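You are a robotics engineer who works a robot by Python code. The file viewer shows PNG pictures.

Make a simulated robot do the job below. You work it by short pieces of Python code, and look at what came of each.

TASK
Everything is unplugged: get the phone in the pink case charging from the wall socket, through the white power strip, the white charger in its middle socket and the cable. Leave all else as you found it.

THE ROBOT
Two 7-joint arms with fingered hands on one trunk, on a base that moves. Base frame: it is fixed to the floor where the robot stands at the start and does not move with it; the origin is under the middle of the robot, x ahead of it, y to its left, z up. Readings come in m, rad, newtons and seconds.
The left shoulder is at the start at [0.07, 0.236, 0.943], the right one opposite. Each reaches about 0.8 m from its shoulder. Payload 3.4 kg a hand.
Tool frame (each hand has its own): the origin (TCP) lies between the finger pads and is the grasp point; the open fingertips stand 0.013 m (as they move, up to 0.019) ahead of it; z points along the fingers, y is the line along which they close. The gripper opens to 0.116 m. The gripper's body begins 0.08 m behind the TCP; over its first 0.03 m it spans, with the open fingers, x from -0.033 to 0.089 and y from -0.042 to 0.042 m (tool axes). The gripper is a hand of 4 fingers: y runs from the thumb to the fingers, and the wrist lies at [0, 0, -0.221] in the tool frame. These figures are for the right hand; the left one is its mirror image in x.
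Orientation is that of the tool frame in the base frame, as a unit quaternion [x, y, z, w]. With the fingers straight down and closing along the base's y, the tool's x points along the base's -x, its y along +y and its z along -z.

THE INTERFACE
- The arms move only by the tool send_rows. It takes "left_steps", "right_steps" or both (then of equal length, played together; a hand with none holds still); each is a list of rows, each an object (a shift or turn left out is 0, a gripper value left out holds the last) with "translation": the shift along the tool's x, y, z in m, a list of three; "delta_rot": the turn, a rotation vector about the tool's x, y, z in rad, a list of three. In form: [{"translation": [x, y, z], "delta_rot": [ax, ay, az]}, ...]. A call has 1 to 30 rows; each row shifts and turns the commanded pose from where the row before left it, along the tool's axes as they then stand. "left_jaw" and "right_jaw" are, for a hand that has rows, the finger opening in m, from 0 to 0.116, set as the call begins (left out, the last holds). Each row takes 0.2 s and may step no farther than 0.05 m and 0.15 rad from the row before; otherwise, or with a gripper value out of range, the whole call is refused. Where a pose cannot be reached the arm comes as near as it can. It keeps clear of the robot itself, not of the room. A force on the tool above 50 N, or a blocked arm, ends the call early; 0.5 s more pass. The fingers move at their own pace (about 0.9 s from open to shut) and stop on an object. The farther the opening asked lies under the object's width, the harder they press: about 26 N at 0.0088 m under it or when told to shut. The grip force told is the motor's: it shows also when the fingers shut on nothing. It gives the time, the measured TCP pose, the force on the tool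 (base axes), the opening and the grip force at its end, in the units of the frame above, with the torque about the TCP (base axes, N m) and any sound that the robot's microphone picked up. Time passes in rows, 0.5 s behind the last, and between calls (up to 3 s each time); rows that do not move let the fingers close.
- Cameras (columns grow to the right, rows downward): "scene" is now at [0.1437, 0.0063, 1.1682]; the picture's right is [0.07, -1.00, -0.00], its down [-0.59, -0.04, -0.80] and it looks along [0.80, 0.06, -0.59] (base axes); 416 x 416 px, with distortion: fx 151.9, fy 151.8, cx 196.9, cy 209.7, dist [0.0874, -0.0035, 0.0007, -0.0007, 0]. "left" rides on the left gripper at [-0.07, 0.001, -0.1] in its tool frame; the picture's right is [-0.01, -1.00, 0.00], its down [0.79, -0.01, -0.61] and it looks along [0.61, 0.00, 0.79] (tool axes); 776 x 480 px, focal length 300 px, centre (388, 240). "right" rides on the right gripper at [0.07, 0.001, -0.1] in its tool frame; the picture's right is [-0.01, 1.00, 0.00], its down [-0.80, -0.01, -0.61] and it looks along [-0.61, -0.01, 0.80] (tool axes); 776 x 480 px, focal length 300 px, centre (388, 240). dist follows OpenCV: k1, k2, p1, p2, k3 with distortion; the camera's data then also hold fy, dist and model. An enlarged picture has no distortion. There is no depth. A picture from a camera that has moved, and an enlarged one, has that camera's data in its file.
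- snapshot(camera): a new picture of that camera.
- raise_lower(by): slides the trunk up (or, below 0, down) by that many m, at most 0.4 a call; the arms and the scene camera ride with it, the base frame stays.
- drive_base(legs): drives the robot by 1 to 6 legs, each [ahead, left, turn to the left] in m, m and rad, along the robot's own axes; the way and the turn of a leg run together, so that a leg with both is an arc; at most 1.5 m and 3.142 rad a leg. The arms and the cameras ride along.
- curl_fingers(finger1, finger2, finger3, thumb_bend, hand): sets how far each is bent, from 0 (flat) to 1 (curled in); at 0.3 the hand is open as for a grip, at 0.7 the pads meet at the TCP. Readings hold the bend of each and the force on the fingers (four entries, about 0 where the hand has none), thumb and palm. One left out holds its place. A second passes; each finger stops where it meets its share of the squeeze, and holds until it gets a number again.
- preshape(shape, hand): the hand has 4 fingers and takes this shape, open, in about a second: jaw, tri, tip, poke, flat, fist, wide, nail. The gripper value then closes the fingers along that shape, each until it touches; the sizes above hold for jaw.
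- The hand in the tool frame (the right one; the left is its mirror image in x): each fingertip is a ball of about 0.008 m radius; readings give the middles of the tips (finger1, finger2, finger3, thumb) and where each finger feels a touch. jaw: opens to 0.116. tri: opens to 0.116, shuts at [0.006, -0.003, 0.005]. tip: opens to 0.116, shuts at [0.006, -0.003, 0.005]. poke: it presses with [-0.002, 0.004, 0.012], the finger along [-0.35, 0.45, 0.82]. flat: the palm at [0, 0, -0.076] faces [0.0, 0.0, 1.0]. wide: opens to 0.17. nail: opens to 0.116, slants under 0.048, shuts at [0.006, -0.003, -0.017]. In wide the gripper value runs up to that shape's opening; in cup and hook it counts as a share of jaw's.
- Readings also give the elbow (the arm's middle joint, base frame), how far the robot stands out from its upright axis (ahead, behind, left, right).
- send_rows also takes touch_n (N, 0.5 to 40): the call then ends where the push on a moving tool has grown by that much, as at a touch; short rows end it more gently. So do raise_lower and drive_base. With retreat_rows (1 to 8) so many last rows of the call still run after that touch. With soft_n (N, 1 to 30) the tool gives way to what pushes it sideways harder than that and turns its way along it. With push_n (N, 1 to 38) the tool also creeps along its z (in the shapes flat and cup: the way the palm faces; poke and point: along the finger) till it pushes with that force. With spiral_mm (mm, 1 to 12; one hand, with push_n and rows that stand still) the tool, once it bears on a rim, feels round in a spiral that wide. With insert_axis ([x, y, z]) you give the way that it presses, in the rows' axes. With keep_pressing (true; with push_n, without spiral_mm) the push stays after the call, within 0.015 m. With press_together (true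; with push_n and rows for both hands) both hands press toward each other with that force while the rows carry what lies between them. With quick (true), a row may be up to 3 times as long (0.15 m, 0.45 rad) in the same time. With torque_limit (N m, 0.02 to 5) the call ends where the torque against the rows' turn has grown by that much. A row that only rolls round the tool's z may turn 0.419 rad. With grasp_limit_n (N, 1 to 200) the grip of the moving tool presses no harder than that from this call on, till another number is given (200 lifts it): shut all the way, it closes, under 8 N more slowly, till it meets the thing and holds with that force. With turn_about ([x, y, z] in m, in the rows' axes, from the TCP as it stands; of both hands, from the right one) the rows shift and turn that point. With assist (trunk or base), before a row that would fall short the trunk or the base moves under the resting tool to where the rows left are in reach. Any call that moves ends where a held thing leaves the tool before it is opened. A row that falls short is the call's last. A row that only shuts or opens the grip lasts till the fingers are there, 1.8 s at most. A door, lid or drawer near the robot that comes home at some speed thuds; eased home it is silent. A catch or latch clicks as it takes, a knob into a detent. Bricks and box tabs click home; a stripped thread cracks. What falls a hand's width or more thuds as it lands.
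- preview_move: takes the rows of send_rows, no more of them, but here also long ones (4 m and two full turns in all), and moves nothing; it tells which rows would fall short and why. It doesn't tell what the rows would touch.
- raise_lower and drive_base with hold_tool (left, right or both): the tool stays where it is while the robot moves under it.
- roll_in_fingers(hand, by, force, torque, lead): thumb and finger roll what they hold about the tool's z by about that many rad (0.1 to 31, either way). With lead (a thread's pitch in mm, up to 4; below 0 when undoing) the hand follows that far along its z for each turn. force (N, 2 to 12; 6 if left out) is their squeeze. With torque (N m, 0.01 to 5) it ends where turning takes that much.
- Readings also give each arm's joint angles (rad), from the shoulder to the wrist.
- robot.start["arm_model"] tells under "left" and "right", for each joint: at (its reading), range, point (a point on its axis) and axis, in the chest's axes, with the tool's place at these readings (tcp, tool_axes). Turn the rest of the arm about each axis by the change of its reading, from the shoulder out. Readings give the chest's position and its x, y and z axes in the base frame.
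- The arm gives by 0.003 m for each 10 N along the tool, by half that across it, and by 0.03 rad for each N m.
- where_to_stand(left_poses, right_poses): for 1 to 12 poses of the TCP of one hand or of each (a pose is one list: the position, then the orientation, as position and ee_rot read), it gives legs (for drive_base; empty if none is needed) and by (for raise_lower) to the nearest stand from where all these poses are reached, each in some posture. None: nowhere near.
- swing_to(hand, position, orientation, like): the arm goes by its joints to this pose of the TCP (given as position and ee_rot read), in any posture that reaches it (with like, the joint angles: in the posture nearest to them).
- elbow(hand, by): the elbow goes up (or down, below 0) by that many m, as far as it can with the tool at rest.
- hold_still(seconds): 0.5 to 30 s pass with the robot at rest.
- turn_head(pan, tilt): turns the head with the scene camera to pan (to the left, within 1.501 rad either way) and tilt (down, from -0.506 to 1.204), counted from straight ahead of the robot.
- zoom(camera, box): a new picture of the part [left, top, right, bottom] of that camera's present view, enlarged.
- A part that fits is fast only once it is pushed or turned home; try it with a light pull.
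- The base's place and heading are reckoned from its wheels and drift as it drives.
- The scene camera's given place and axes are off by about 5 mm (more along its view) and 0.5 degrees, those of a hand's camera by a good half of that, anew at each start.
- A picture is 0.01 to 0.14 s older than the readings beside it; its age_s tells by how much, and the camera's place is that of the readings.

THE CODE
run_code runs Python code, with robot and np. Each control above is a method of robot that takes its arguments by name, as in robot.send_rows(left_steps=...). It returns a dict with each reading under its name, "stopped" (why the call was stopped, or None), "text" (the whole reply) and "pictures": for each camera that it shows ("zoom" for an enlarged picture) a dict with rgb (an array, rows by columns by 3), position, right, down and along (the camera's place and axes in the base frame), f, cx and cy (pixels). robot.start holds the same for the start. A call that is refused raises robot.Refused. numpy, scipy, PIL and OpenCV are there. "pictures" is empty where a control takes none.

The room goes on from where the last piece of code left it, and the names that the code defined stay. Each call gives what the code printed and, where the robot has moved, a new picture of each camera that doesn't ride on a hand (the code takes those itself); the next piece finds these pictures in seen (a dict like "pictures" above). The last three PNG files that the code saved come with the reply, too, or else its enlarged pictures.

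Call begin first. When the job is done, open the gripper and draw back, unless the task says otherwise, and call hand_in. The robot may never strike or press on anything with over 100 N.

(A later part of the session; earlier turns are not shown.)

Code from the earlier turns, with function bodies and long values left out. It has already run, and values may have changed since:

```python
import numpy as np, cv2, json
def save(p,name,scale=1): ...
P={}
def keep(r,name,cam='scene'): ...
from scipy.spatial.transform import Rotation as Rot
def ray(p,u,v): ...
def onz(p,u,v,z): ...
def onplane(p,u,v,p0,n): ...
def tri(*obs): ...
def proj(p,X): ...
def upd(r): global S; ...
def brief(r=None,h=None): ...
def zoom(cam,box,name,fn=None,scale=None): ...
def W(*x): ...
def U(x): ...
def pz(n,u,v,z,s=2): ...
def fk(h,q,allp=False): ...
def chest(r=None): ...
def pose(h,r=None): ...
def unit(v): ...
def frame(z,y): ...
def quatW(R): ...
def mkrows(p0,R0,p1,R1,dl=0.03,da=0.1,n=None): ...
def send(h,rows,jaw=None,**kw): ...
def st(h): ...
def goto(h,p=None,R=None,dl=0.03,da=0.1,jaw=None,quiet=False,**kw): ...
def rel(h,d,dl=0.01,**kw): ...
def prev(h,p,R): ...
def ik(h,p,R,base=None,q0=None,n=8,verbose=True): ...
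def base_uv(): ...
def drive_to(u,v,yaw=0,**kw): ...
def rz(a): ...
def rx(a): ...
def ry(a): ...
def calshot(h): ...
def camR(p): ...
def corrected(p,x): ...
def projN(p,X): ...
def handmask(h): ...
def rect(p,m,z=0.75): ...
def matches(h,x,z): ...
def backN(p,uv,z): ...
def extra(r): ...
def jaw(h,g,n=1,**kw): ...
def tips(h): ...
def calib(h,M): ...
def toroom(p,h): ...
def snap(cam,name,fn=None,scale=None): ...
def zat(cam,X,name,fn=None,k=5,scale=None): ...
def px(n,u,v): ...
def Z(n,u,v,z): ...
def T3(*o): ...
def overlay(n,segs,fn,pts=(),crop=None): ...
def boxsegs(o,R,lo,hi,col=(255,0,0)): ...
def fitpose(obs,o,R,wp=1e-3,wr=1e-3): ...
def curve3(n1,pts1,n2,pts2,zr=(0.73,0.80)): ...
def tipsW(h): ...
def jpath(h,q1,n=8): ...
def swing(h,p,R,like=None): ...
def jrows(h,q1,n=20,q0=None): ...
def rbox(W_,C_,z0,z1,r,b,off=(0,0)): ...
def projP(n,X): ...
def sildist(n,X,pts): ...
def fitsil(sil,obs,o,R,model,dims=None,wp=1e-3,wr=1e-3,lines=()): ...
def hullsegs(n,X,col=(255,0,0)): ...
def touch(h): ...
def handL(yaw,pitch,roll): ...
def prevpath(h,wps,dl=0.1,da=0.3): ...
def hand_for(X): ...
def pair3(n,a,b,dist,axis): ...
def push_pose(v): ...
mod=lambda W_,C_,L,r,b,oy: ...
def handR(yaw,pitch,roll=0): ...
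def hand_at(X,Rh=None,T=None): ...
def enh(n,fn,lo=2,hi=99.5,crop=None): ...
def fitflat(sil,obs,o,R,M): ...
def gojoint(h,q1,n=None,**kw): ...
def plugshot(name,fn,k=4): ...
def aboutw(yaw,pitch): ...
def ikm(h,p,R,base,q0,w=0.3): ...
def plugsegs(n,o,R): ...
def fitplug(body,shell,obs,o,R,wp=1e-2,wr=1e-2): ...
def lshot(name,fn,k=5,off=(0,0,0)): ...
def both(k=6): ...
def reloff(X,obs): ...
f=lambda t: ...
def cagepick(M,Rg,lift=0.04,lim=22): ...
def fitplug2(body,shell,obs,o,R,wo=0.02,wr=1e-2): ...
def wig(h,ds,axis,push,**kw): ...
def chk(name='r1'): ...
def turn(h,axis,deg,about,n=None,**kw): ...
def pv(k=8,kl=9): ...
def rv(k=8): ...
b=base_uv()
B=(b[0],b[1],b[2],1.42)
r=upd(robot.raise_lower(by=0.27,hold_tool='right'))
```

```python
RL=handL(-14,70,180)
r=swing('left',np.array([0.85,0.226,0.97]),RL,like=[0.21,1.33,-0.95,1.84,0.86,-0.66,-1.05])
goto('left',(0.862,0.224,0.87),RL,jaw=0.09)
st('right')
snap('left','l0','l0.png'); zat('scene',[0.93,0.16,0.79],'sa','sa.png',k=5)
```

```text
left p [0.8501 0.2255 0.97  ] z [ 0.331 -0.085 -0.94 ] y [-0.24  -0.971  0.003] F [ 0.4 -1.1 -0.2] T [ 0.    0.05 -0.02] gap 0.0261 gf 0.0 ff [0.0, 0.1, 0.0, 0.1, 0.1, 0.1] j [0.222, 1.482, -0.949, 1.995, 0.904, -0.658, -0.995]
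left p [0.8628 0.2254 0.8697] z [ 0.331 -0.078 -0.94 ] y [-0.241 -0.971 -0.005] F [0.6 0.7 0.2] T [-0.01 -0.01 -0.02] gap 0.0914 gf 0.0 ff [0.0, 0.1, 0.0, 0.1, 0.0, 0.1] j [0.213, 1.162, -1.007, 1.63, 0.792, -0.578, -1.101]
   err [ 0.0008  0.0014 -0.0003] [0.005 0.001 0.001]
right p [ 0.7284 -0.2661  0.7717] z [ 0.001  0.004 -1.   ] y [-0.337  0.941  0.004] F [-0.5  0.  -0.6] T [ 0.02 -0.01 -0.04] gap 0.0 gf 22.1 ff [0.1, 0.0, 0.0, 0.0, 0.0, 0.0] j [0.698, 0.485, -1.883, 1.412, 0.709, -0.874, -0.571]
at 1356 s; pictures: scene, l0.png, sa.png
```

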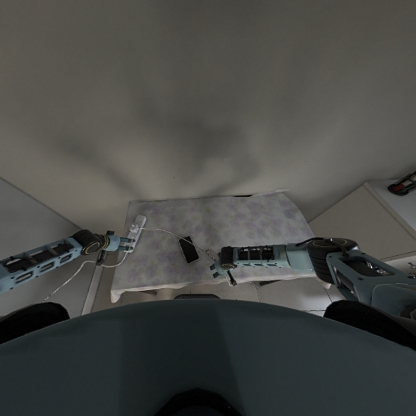

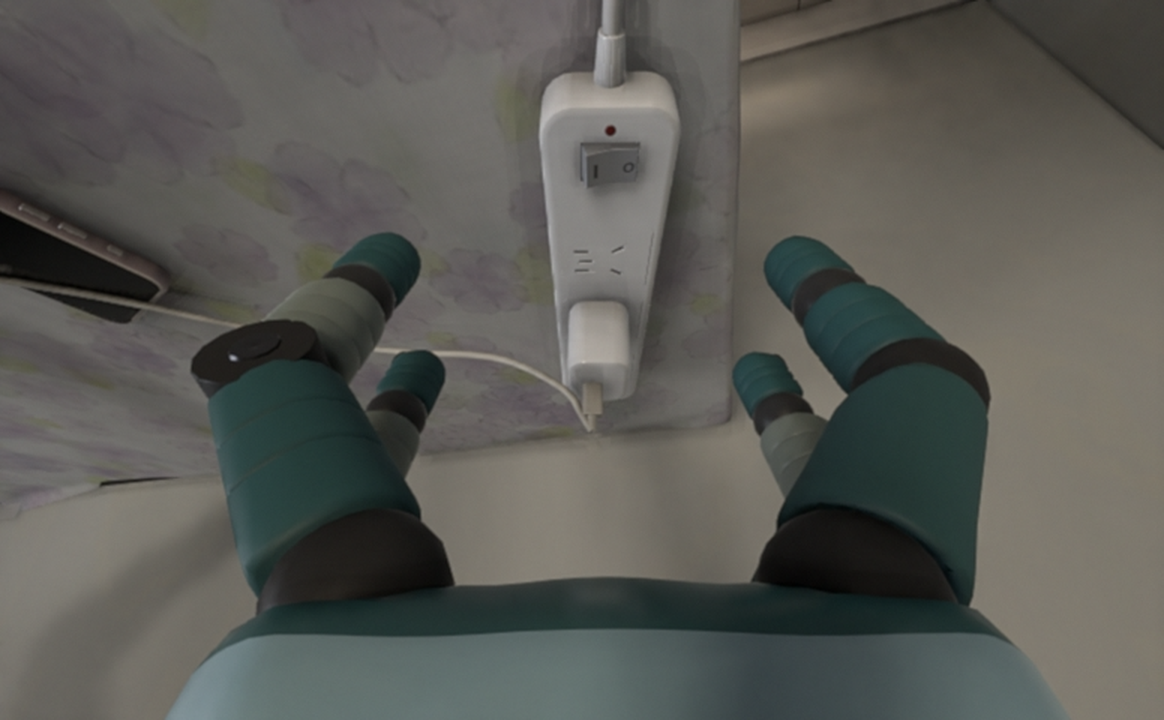

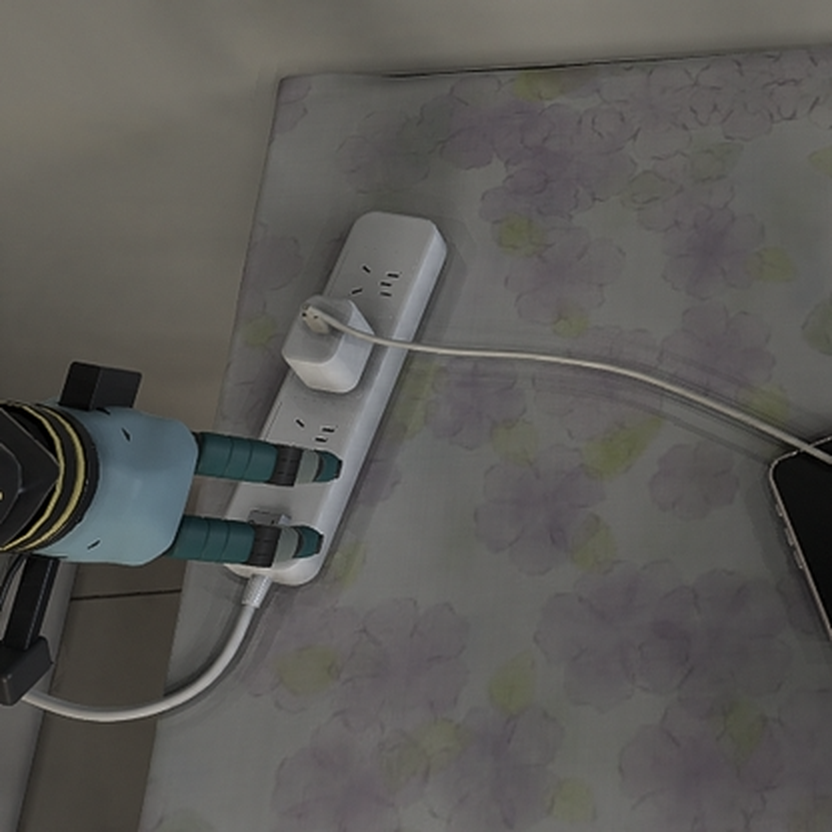

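```python
a=Z('l0',611,130,0.781); print('LED',a)
e=[Z('l0',*c,0.779) for c in [(541,125),(680,125),(555,300),(646,300)]]; print(np.round(e,4))
m0=(e[0]+e[1])/2; m1=(e[2]+e[3])/2; d=m1-m0; print(m0,m1,np.degrees(np.arctan2(d[1],d[0])))
print('charger foot',Z('l0',598,301,0.781))
print(T3(('l0',591,428),('sa',306,314)))
```

```text
LED [0.8586 0.2354 0.781 ]
[[0.8519 0.2106 0.779 ]
 [0.8638 0.2602 0.779 ]
 [0.9479 0.1879 0.779 ]
 [0.9597 0.2367 0.779 ]]
[0.8579 0.2354 0.779 ] [0.9538 0.2123 0.779 ] -13.531311866372038
charger foot [0.9519 0.2112 0.781 ]
(array([0.9676, 0.2027, 0.8483]), [0.0003, 0.0003])
at 1356 s; pictures: none, as the robot has not moved
```

```python
RL=handL(-13.5,70,180)
goto('left',(0.884,0.229,0.81),RL,jaw=0.074,dl=0.015)
goto('left',(0.890,0.2277,0.775),RL,dl=0.005,touch_n=4)
snap('left','l0','l0.png')
```

```text
left p [0.8831 0.2289 0.8109] z [ 0.333 -0.084 -0.939] y [-0.236 -0.972  0.004] F [ 0.2 -0.2  0.4] T [0.03 0.03 0.  ] gap 0.0746 gf 0.1 ff [0.0, 0.0, 0.1, 0.0, 0.0, 0.1] j [0.29, 0.949, -1.063, 1.286, 0.904, -0.482, -1.309]
   err [-0.0009 -0.0001  0.0009] [-0.004 -0.001 -0.003]
left p [0.8895 0.2272 0.7751] z [ 0.333 -0.084 -0.939] y [-0.236 -0.972  0.004] F [0.9 0.2 0.3] T [ 0.01 -0.01  0.02] gap 0.0752 gf 0.1 ff [0.0, 0.0, 0.0, 0.0, 0.0, 0.0] j [0.333, 0.812, -1.101, 1.058, 1.005, -0.412, -1.459]
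   err [-0.0005 -0.0005  0.0001] [-0.004 -0.001 -0.003]
at 1359 s; pictures: scene, l0.png
```

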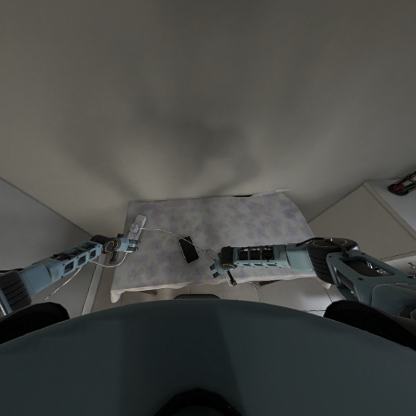

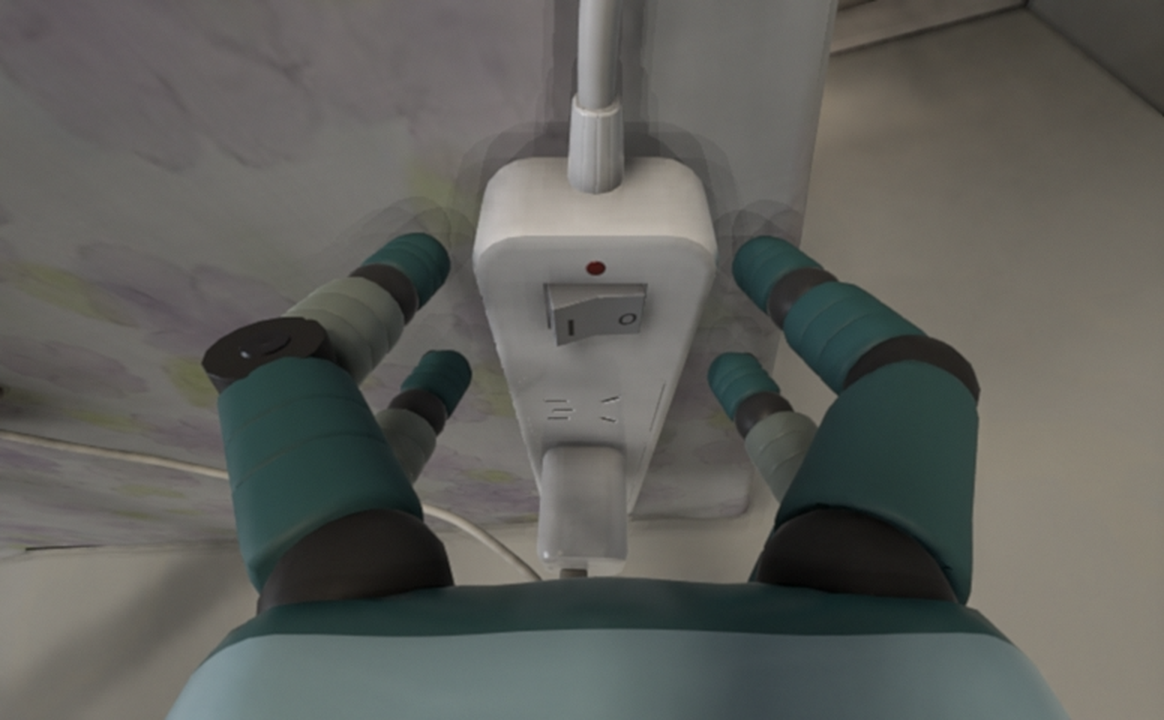

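```python
rel('left',(0,0,-0.0015),dl=0.002)
jaw('left',0.04,6,grasp_limit_n=14); st('left'); touch('left')
p,R=pose('left')
RL2=rz(23)@R
prevpath('left',[((0.868,0.111,p[2]+0.001),RL2)],dl=0.02,da=0.05)
```

```text
left p [0.8902 0.2281 0.7735] z [ 0.333 -0.084 -0.939] y [-0.236 -0.972  0.004] F [-0.9  0.2  0.1] T [ 0.02  0.04 -0.02] gap 0.0752 gf 0.1 ff [0.0, 0.1, 0.0, 0.0, 0.1, 0.0] j [0.339, 0.803, -1.103, 1.038, 1.019, -0.407, -1.477]
left p [0.8901 0.2279 0.7731] z [ 0.333 -0.084 -0.939] y [-0.236 -0.972  0.004] F [1.  1.  0.1] T [-0.01  0.01  0.03] gap 0.0483 gf 14.3 ff [12.9, 12.6, 12.2, 0.0, 13.7, 0.0] j [0.337, 0.803, -1.103, 1.04, 1.016, -0.407, -1.473]
['left_touch: [[-0.0188, 0.0271, 0.0049], [0.0192, 0.0268, 0.0054], [0.0187, -0.0275, 0.0057], [-0.0193, -0.0269, 0.004]]']
9 every row is in reach
at 1363 s; pictures: scene
```

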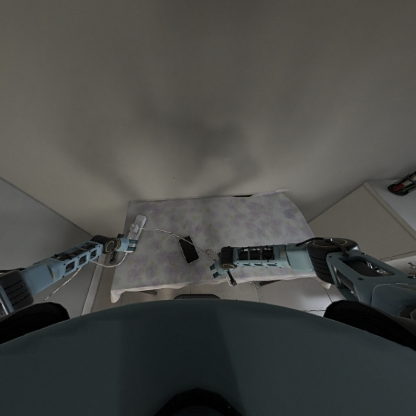

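```python
goto('right',(0.70,-0.285,0.90),handR(35,90,180),dl=0.012); st('left')
p,R=pose('left')
goto('left',(0.868,0.111,p[2]+0.001),RL2,dl=0.006,da=0.02)
r=send('left',[{}]*4); st('left')
snap('scene','s0','s0.png'); chk('r1')
```

```text
right p [ 0.7008 -0.2847  0.898 ] z [ 0.004 -0.005 -1.   ] y [-0.572  0.82  -0.006] F [ 0.6 -0.4 -0.4] T [ 0.01 -0.03  0.02] gap 0.0 gf 22.3 ff [0.0, 0.0, 0.0, 0.0, 0.0, 0.0] j [0.902, 0.794, -1.92, 2.046, 0.689, -1.152, -0.681]
   err [ 0.0008  0.0003 -0.002 ] [-0.005 -0.004 -0.002]
left p [0.8902 0.2264 0.7726] z [ 0.333 -0.084 -0.939] y [-0.236 -0.972  0.004] F [0.1 0.5 0. ] T [-0.04  0.02 -0.03] gap 0.0483 gf 14.5 ff [13.0, 12.8, 12.2, 0.0, 13.8, 0.1] j [0.337, 0.803, -1.103, 1.044, 1.011, -0.408, -1.468]
left p [0.8698 0.1129 0.7731] z [ 0.334  0.057 -0.941] y [ 0.159 -0.987 -0.004] F [-0.6  2.6 -0.3] T [ 0.03  0.02 -0.22] gap 0.0486 gf 14.2 ff [12.5, 12.9, 12.2, 0.1, 15.4, 0.1] j [0.15, 0.567, -0.874, 1.278, 0.216, -0.787, -0.557]
   err [ 0.0018  0.0019 -0.0005] [ 0.006  0.006 -0.003]
left p [0.8699 0.1128 0.7731] z [ 0.334  0.057 -0.941] y [ 0.159 -0.987 -0.004] F [0.3 1.6 0.1] T [-0.02  0.02 -0.19] gap 0.0486 gf 13.9 ff [12.6, 12.9, 12.2, 0.0, 15.3, 0.0] j [0.15, 0.567, -0.874, 1.278, 0.216, -0.785, -0.557]
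at 1371 s; pictures: scene, s0.png, r1.png
```

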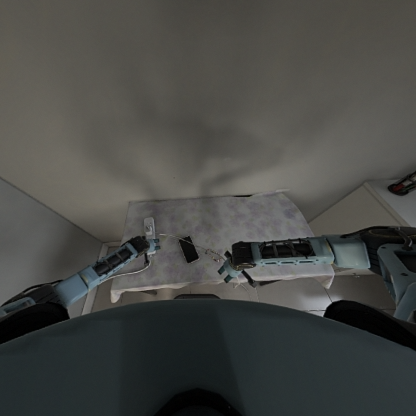

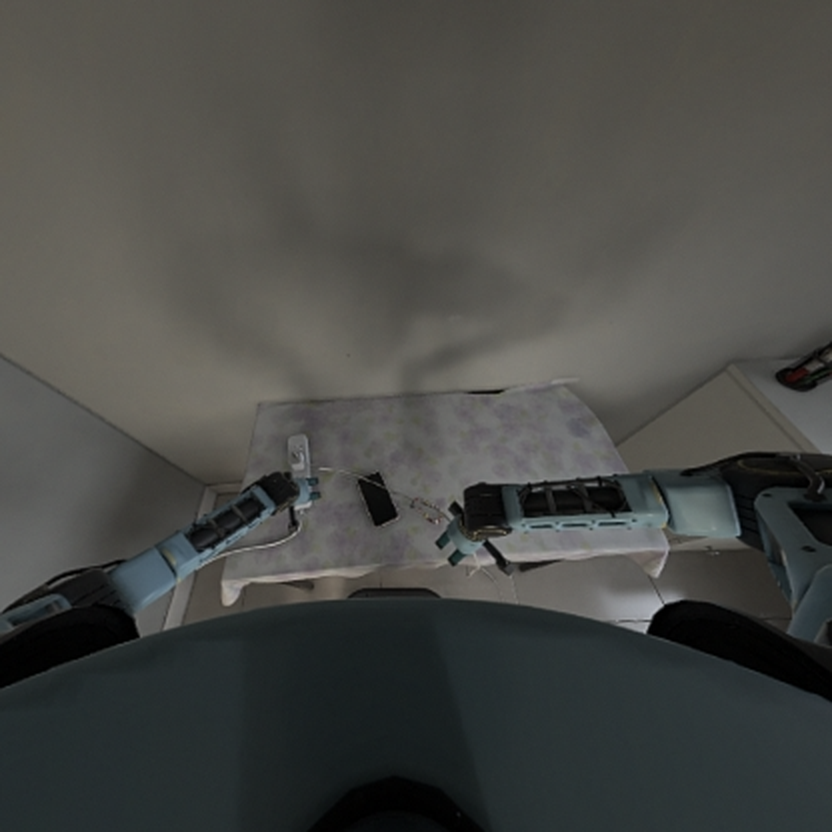

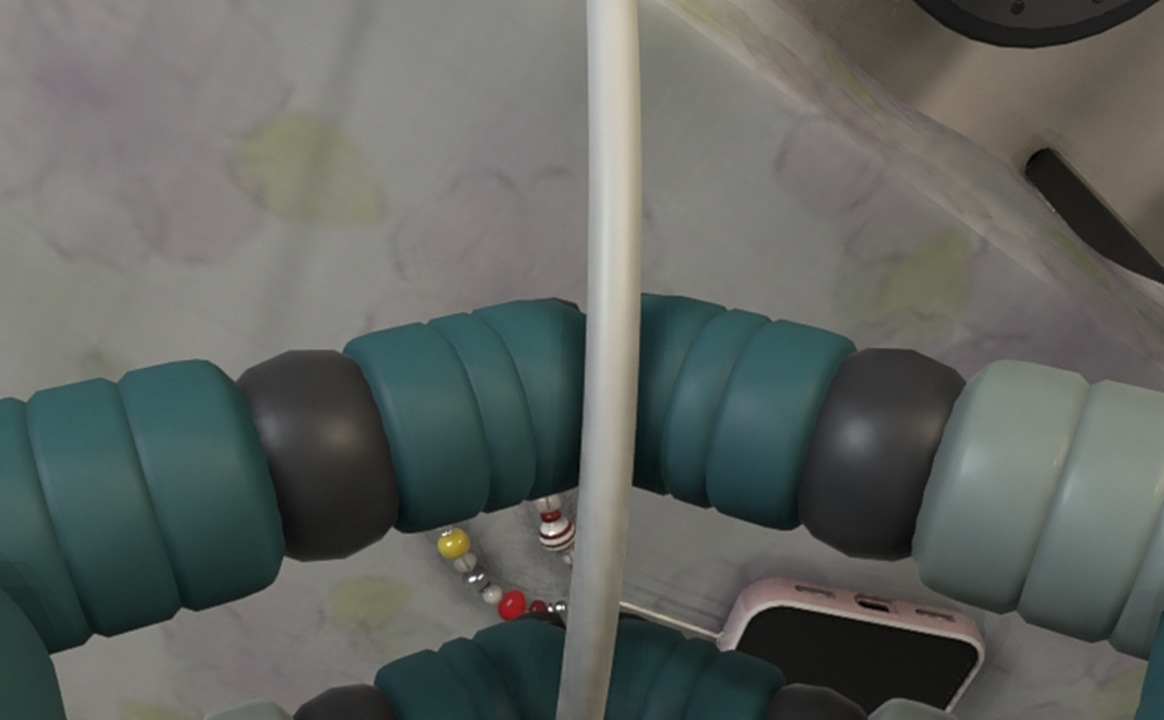

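```python
def cageR(yaw,tilt):
    "vertical cage, far pair toward yaw, rolled about the cord so that the fingers point to yaw-90"
    ax=np.array([np.cos(np.radians(yaw)),np.sin(np.radians(yaw)),0])
    return Rot.from_rotvec(ax*np.radians(tilt)).as_matrix()@handR(yaw,90,180)
print(cageR(72,45)[:,2])
wps=[((0.665,-0.45,1.0),cageR(55,0)),((0.665,-0.65,1.2),cageR(66,-20)),((0.665,-0.8,1.4),cageR(72,-45)),((0.665,-0.87,1.52),cageR(72,-60))]
for sgn in (1,-1):
    print(cageR(72,45*sgn)[:,2])
```

```text
[-0.6725  0.2185 -0.7071]
[-0.6725  0.2185 -0.7071]
[ 0.6725 -0.2185 -0.7071]
at 1371 s; pictures: none, as the robot has not moved
```

```python
for i in range(1,5): prevpath('right',wps[:i],dl=0.1,da=0.3)
q=None
for p,R in wps:
    print(p); s=ik('right',p,R,q0=q,n=4)
    if s: q=s[0][1]
```

```text
2 every row is in reach
5 right hand would fall short: row 3, 4, 5 (row 3: joint 4 at its end (1 is at the shoulder); short by 0.041 m and 0.052 rad; another posture of the arm reaches the last pose; with assist the robot looks for a place from which the rows are in reach)
8 right hand would fall short: row 3, 4, 5, 6, 7, 8 (row 3: joint 4 at its end (1 is at the shoulder); short by 0.041 m and 0.052 rad; another posture of the arm reaches the last pose; with assist the robot looks for a place from which the rows are in reach)
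10 right hand would fall short: row 3, 4, 5, 6, 7, 8, 9, 10 (row 3: joint 4 at its end (1 is at the shoulder); short by 0.041 m and 0.052 rad; another posture of the arm reaches the last pose; with assist the robot looks for a place from which the rows are in reach)
(0.665, -0.45, 1.0)
  margin 0.08 [ 0.11  1.64 -0.96  2.43  0.89 -0.99 -1.55] elbow [ 0.51 -0.64  1.4 ]
  margin 0.08 [ 0.12  1.64 -0.98  2.43 -2.25  1.    1.59] elbow [ 0.51 -0.64  1.4 ]
(0.665, -0.65, 1.2)
  margin 0.08 [ 1.41  2.49 -1.49  2.38  1.54 -1.13 -2.84] elbow [ 0.3  -0.55  1.44]
  margin 0.08 [ 1.38  2.49 -1.48  2.38 -1.59  1.11  0.3 ] elbow [ 0.3  -0.55  1.44]
  margin 0.13 [-0.85  0.59  1.32  2.38 -1.94  1.77  0.17] elbow [ 0.34 -0.53  1.26]
  margin 0.05 [-0.9   0.6   1.34  2.38  1.23 -1.73 -2.96] elbow [ 0.34 -0.54  1.27]
(0.665, -0.8, 1.4)
  margin 0.27 [ 1.8   2.3  -1.13  1.75 -1.39  1.44 -0.27] elbow [ 0.34 -0.58  1.38]
  margin 0.19 [-0.7   0.99  1.81  1.75 -1.75  1.82 -0.27] elbow [ 0.41 -0.61  1.31]
(0.665, -0.87, 1.52)
  margin 0.46 [ 1.51  2.11 -0.75  1.27 -1.25  1.39 -0.47] elbow [ 0.37 -0.61  1.43]
  margin 0.14 [-0.28  1.37  1.79  1.27 -1.98  1.87 -0.5 ] elbow [ 0.48 -0.64  1.38]
at 1371 s; pictures: scene
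```

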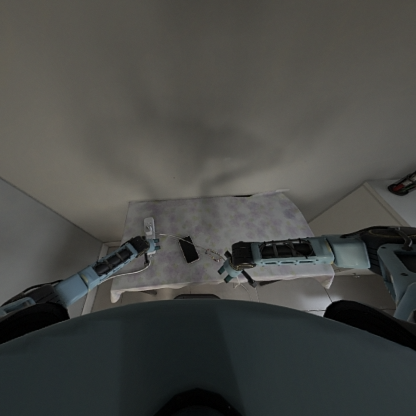

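```python
for tl in (0,-30,-45):
    wps=[((0.665,-0.55,0.93),cageR(55,0)),((0.665,-0.8,1.05),cageR(60,0)),((0.665,-0.88,1.25),cageR(60,tl/2)),((0.665,-0.88,1.40),cageR(60,tl)),((0.665,-0.88,1.52),cageR(60,tl*1.3))]
    print('tilt',tl)
    for i in range(2,6): prevpath('right',wps[:i],dl=0.1,da=0.3)
```

```text
tilt 0
6 right hand would fall short: row 6 (row 6: joint 7 at its end (1 is at the shoulder); short by 0.043 m and 0.017 rad; another posture of the arm reaches the last pose; with assist the robot looks for a place from which the rows are in reach)
9 right hand would fall short: row 6, 7, 8, 9 (row 6: joint 7 at its end (1 is at the shoulder); short by 0.043 m and 0.017 rad; another posture of the arm reaches the last pose; with assist the robot looks for a place from which the rows are in reach)
11 right hand would fall short: row 6, 7, 8, 9, 10, 11 (row 6: joint 7 at its end (1 is at the shoulder); short by 0.043 m and 0.017 rad; another posture of the arm reaches the last pose; with assist the robot looks for a place from which the rows are in reach)
13 right hand would fall short: row 6, 7, 8, 9, 10, 11, 12, 13 (row 6: joint 7 at its end (1 is at the shoulder); short by 0.043 m and 0.017 rad; no clear posture reaches the last pose from here; it does with the base 0.0 m ahead and -0.2 to the left; it does with the tool turned by [-0.524, -0.035, 0.0] rad about the base axes; with assist the robot looks for a place from which the rows are in reach)
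tilt -30
6 right hand would fall short: row 6 (row 6: joint 7 at its end (1 is at the shoulder); short by 0.043 m and 0.017 rad; another posture of the arm reaches the last pose; with assist the robot looks for a place from which the rows are in reach)
9 right hand would fall short: row 6, 7, 8, 9 (row 6: joint 7 at its end (1 is at the shoulder); short by 0.043 m and 0.017 rad; another posture of the arm reaches the last pose; with assist the robot looks for a place from which the rows are in reach)
11 right hand would fall short: row 6, 7, 8, 9, 10, 11 (row 6: joint 7 at its end (1 is at the shoulder); short by 0.043 m and 0.017 rad; another posture of the arm reaches the last pose; with assist the robot looks for a place from which the rows are in reach)
13 right hand would fall short: row 6, 7, 8, 9, 10, 11, 12, 13 (row 6: joint 7 at its end (1 is at the shoulder); short by 0.043 m and 0.017 rad; another posture of the arm reaches the last pose; with assist the robot looks for a place from which the rows are in reach)
tilt -45
6 right hand would fall short: row 6 (row 6: joint 7 at its end (1 is at the shoulder); short by 0.043 m and 0.017 rad; another posture of the arm reaches the last pose; with assist the robot looks for a place from which the rows are in reach)
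9 right hand would fall short: row 6, 7, 8, 9 (row 6: joint 7 at its end (1 is at the shoulder); short by 0.043 m and 0.017 rad; another posture of the arm reaches the last pose; with assist the robot looks for a place from which the rows are in reach)
11 right hand would fall short: row 6, 7, 8, 9, 10, 11 (row 6: joint 7 at its end (1 is at the shoulder); short by 0.043 m and 0.017 rad; another posture of the arm reaches the last pose; with assist the robot looks for a place from which the rows are in reach)
13 right hand would fall short: row 6, 7, 8, 9, 10, 11, 12, 13 (row 6: joint 7 at its end (1 is at the shoulder); short by 0.043 m and 0.017 rad; another posture of the arm reaches the last pose; with assist the robot looks for a place from which the rows are in reach)
at 1371 s; pictures: scene
```

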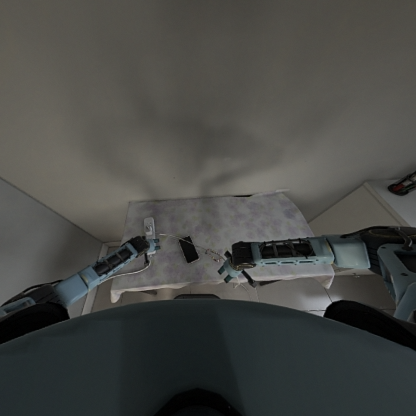

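```python
for yw in (35,20):
  for tl in (-30,-45):
    wps=[((0.665,-0.55,0.93),cageR(35,0)),((0.665,-0.8,1.05),cageR(yw,0)),((0.665,-0.88,1.25),cageR(yw,tl/2)),((0.665,-0.9,1.40),cageR(yw,tl)),((0.665,-0.9,1.52),cageR(yw,tl*1.3))]
    print('yaw',yw,'tilt',tl)
    prevpath('right',wps,dl=0.1,da=0.3)
q=None
for p,R in wps:
    print(p); s=ik('right',p,R,q0=q,n=4)
    if s: q=s[0][1]
```

```text
yaw 35 tilt -30
13 every row is in reach
yaw 35 tilt -45
13 every row is in reach
yaw 20 tilt -30
13 every row is in reach
yaw 20 tilt -45
13 every row is in reach
(0.665, -0.55, 0.93)
  margin 0.47 [ 0.07  1.63 -1.08  2.05  1.02 -0.68 -1.52] elbow [ 0.51 -0.64  1.4 ]
  margin 0.47 [ 0.09  1.63 -1.09  2.05 -2.12  0.68  1.62] elbow [ 0.51 -0.64  1.4 ]
(0.665, -0.8, 1.05)
  margin 0.51 [ 0.92  1.83 -1.56  1.39  1.88 -0.99 -2.49] elbow [ 0.46 -0.64  1.43]
  margin 0.69 [ 0.23  1.87 -1.12  1.39 -0.98  0.84  0.55] elbow [ 0.49 -0.63  1.46]
  margin 0.45 [-0.66  1.    0.81  1.39  1.12 -1.55 -2.53] elbow [ 0.43 -0.6   1.29]
(0.665, -0.88, 1.25)
  margin 0.47 [ 1.14  2.1  -1.24  1.54  1.54 -1.22 -2.44] elbow [ 0.4  -0.61  1.46]
  margin 0.26 [-0.68  1.07  1.31  1.53  0.89 -1.75 -2.64] elbow [ 0.43 -0.62  1.32]
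(0.665, -0.9, 1.4)
  margin 0.39 [ 1.3   2.18 -1.    1.68  1.24 -1.3  -2.4 ] elbow [ 0.37 -0.6   1.46]
  margin 0.25 [-0.6   1.15  1.53  1.68  0.69 -1.76 -2.71] elbow [ 0.45 -0.63  1.33]
(0.665, -0.9, 1.52)
  margin 0.41 [ 1.23  2.15 -0.7   1.65  1.14 -1.35 -2.44] elbow [ 0.38 -0.6   1.47]
  margin 0.61 [ 2.11  0.2   1.13  1.64  1.8   1.14 -0.94] elbow [ 0.72 -0.46  1.55]
  margin 0.24 [-0.45  1.33  1.57  1.64 -2.58  1.77  0.34] elbow [ 0.48 -0.64  1.37]
  margin 0.19 [-0.41  1.33  1.55  1.65  0.55 -1.77 -2.81] elbow [ 0.48 -0.64  1.37]
at 1371 s; pictures: scene
```

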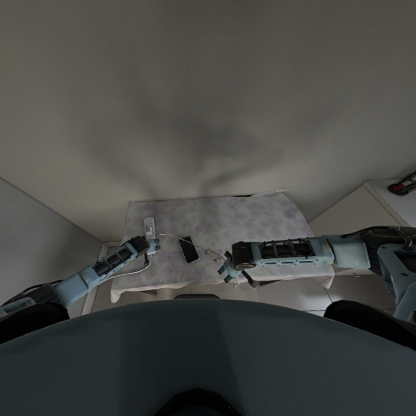

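```python
r=goto('right',(0.665,-0.55,0.96),cageR(38,0),dl=0.01,touch_n=3.5); st('left')
upd(robot.turn_head(pan=-0.5,tilt=1.0))
snap('scene','s0','s0.png'); snap('right','r0','r0.png')
```

```text
right p [ 0.6668 -0.5506  0.9618] z [-0.004 -0.002 -1.   ] y [-0.621  0.784  0.001] F [ 1.   2.4 -0.9] T [-0.13  0.06  0.01] gap 0.0 gf 22.3 ff [0.0, 0.1, 0.1, 0.0, 0.0, 0.0] j [1.035, 1.737, -1.922, 2.154, 1.061, -0.817, -1.677]
   err [ 0.0018 -0.0006  0.0018] [-0.002  0.004  0.007]
left p [0.8699 0.1116 0.7743] z [ 0.333  0.062 -0.941] y [ 0.157 -0.988 -0.01 ] F [-1.9 -1.5 -0.8] T [ 0.17  0.07 -0.37] gap 0.0485 gf 14.5 ff [12.9, 14.2, 11.7, 0.0, 14.6, 0.1] j [0.152, 0.567, -0.876, 1.285, 0.216, -0.794, -0.56]
at 1384 s; pictures: scene, s0.png, r0.png
```

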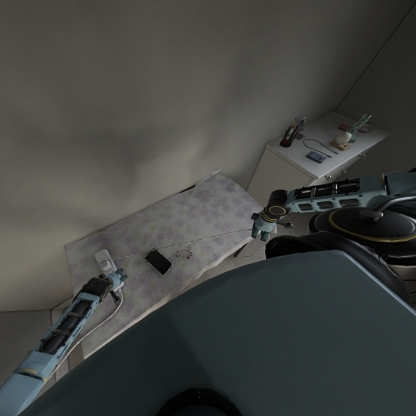

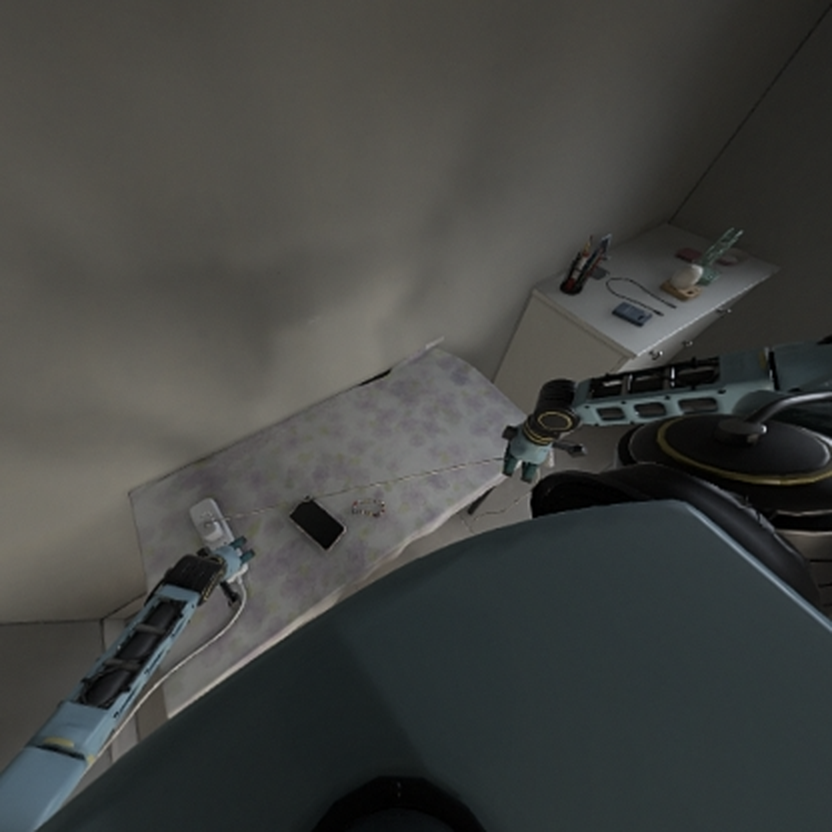

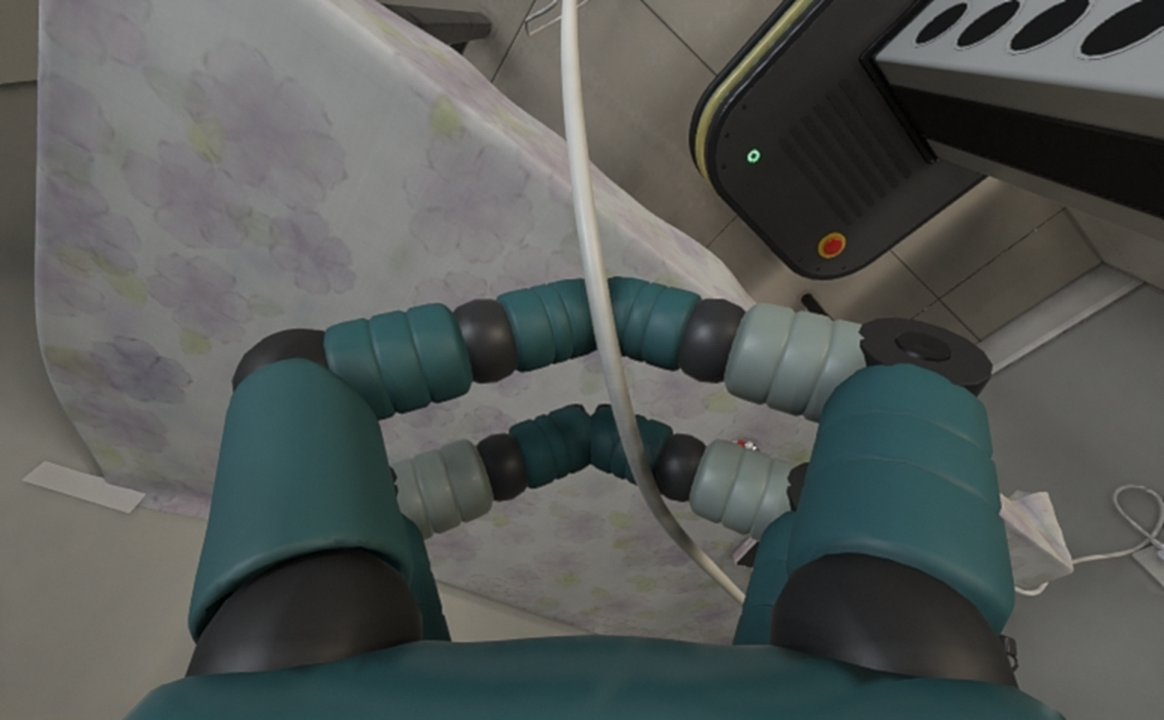

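```python
r=upd(robot.hold_still(seconds=2)); st('right'); st('left')
zat('scene',[0.93,0.12,0.8],'sa','sa.png',k=6)
zat('right',[0.6,-0.6,0.0],'ra','ra.png',k=2.5)
```

```text
right p [ 0.6667 -0.5505  0.9618] z [-0.007 -0.003 -1.   ] y [-0.621  0.784  0.002] F [0.8 2.  0.2] T [-0.09  0.01  0.02] gap 0.0 gf 21.5 ff [0.0, 0.0, 0.0, 0.0, 0.0, 0.1] j [1.035, 1.737, -1.922, 2.154, 1.061, -0.817, -1.677]
left p [0.8705 0.1112 0.7741] z [ 0.339  0.065 -0.939] y [ 0.155 -0.988 -0.013] F [-2.1 -0.5 -1.4] T [ 0.17  0.06 -0.32] gap 0.0485 gf 14.2 ff [12.9, 14.0, 11.9, 0.0, 14.6, 0.1] j [0.152, 0.565, -0.876, 1.281, 0.209, -0.792, -0.557]
at 1387 s; pictures: scene, sa.png, ra.png
```

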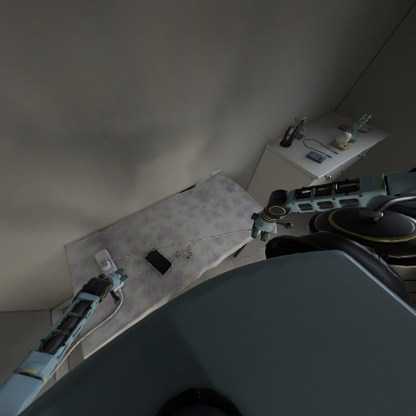

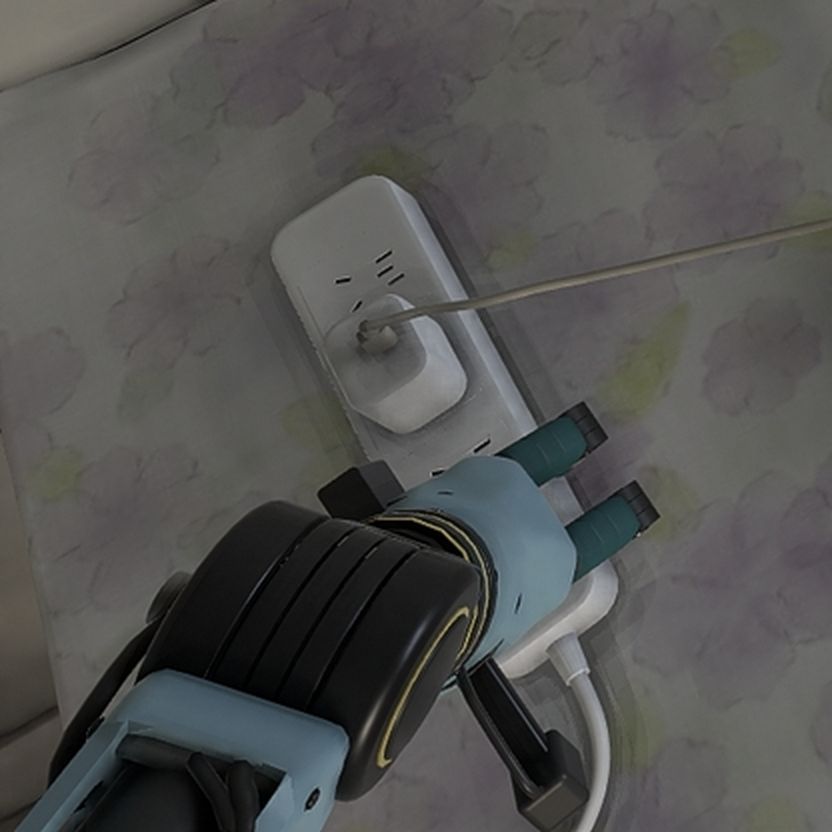

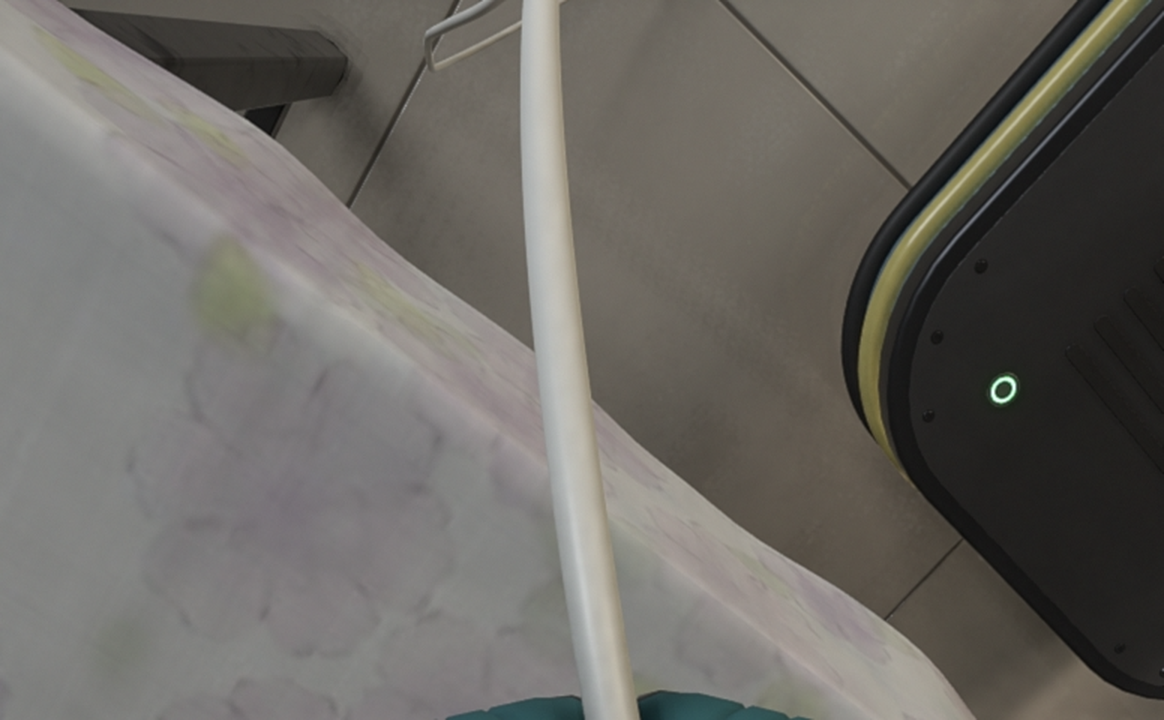

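```python
wps=[((0.655,-0.82,1.02),cageR(42,-20)),((0.655,-0.97,1.12),cageR(42,-38)),((0.66,-0.92,1.35),cageR(42,-45)),((0.665,-0.86,1.52),cageR(42,-55))]
prevpath('right',wps)
r=goto('right',*wps[0],dl=0.01,touch_n=3.5); st('left')
snap('scene','s0','s0.png'); snap('right','r0','r0.png')
```

```text
10 every row is in reach
right p [ 0.6541 -0.8206  1.0186] z [ 0.232 -0.252 -0.939] y [-0.623  0.703 -0.343] F [-0.6  1.1  0. ] T [-0.01  0.02 -0.05] gap 0.0 gf 22.3 ff [0.0, 0.0, 0.1, 0.0, 0.0, 0.0] j [1.093, 1.963, -1.892, 1.6, 1.564, -0.483, -2.642]
   err [-0.0009 -0.0006 -0.0014] [ 0.004 -0.005 -0.006]
left p [0.8705 0.1121 0.7729] z [ 0.339  0.063 -0.939] y [ 0.157 -0.988 -0.01 ] F [-1.4 -0.1 -0.8] T [ 0.09  0.05 -0.28] gap 0.0485 gf 14.1 ff [12.7, 14.0, 12.1, 0.0, 14.7, 0.1] j [0.141, 0.557, -0.853, 1.279, 0.206, -0.792, -0.574]
at 1399 s; pictures: scene, s0.png, r0.png
```

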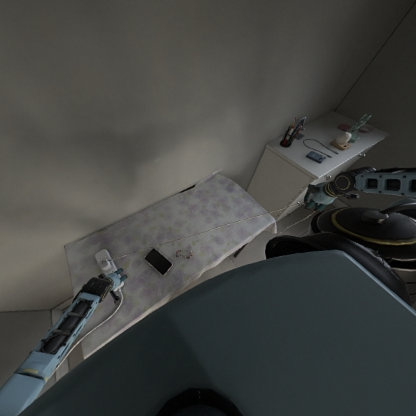

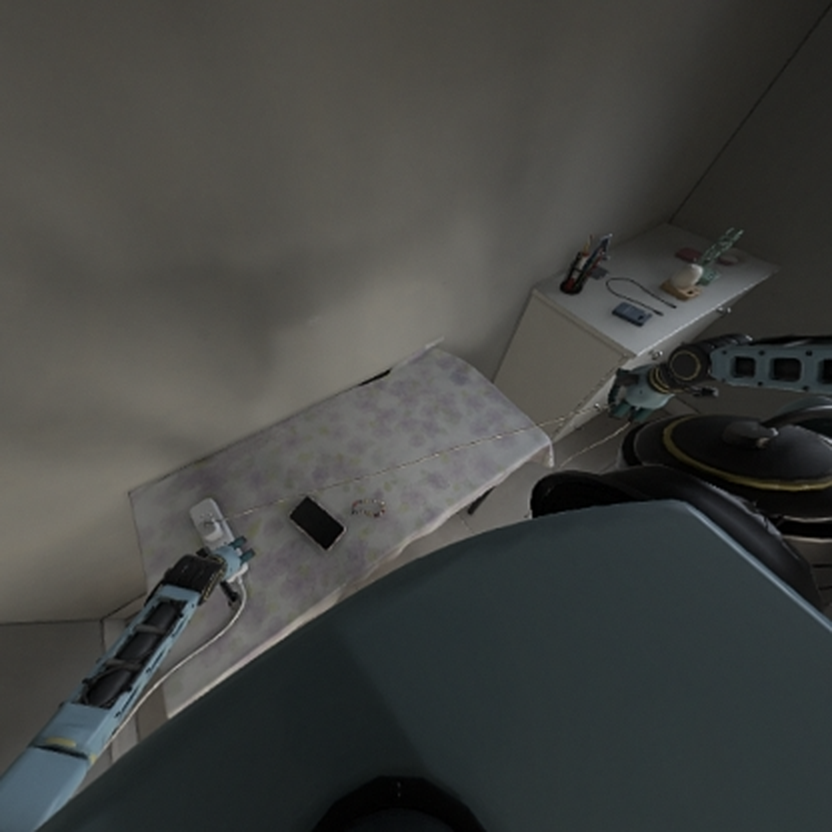

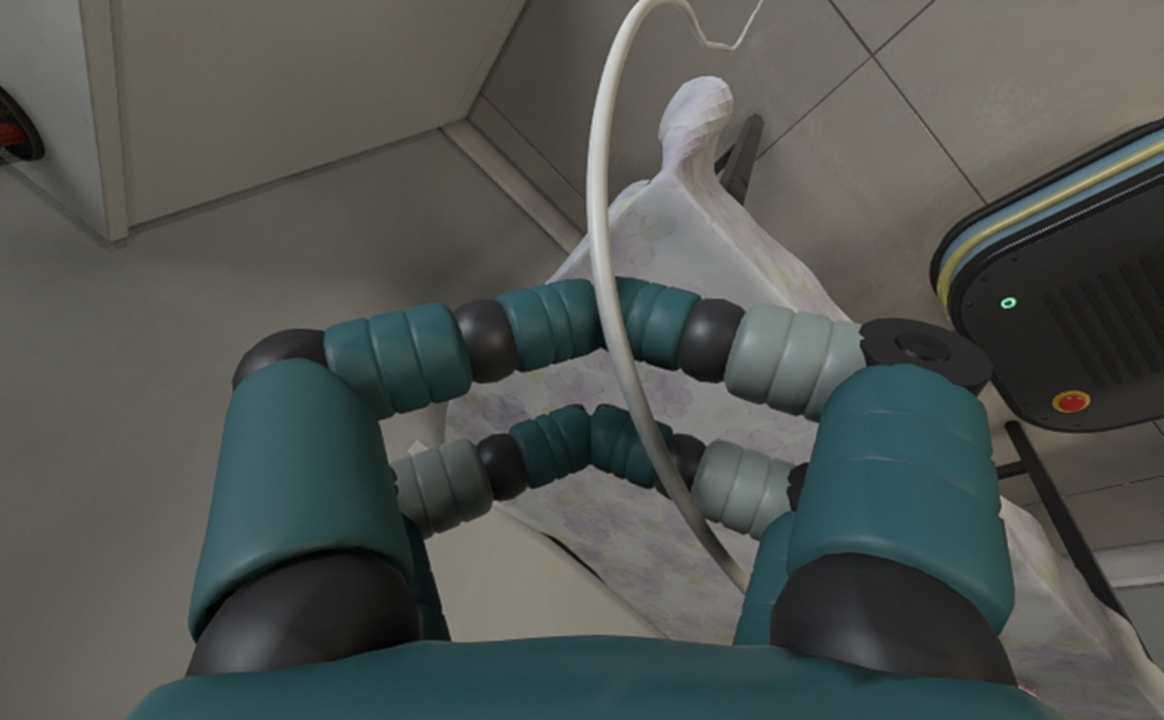

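```python
z=toroom(robot.zoom(camera='scene',box=[270,85,400,215])['pictures']['zoom'],'scene'); z['s']=2; P['dr']=z; save(z,'dr.png',2)
r=goto('right',*wps[1],dl=0.01,touch_n=3.5)
if not r['stopped']: r=goto('right',*wps[2],dl=0.01,touch_n=3.5)
st('left')
upd(robot.turn_head(pan=-0.9,tilt=0.8))
snap('scene','s0','s0.png'); snap('right','r0','r0.png')
```

```text
>> right hand out of reach, approached as far as the arm can: row 13 (row 13: joint 7 at its end (1 is at the shoulder); short by 0.009 m and 0.017 rad)
right p [ 0.6536 -0.9162  1.0819] z [ 0.352 -0.386 -0.852] y [-0.565  0.639 -0.523] F [-0.7  1.3 -2. ] T [-0.06 -0.02 -0.04] gap 0.0 gf 21.9 ff [0.0, 0.0, 0.0, 0.0, 0.0, 0.1] j [1.587, 2.063, -1.995, 1.368, 1.58, -0.62, -3.007]
   err [-0.0014  0.0538 -0.0381] [ 0.089  0.071 -0.004]
right p [ 0.6602 -0.9183  1.35  ] z [ 0.474 -0.524 -0.708] y [-0.473  0.527 -0.706] F [ 0.8  1.4 -0.2] T [-0.04 -0.03 -0.04] gap 0.0 gf 21.6 ff [0.0, 0.1, 0.0, 0.0, 0.0, 0.0] j [1.442, 2.253, -1.218, 1.569, 1.546, -1.044, -2.993]
   err [0.0002 0.0017 0.    ] [ 0.002 -0.     0.001]
left p [0.8702 0.1118 0.7731] z [ 0.339  0.061 -0.939] y [ 0.154 -0.988 -0.009] F [-0.9 -0.7 -2.4] T [ 0.13  0.02 -0.27] gap 0.0485 gf 14.2 ff [12.3, 14.5, 11.9, 0.0, 14.8, 0.0] j [0.14, 0.564, -0.853, 1.293, 0.208, -0.799, -0.569]
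at 1421 s; pictures: scene, dr.png, s0.png, r0.png
```

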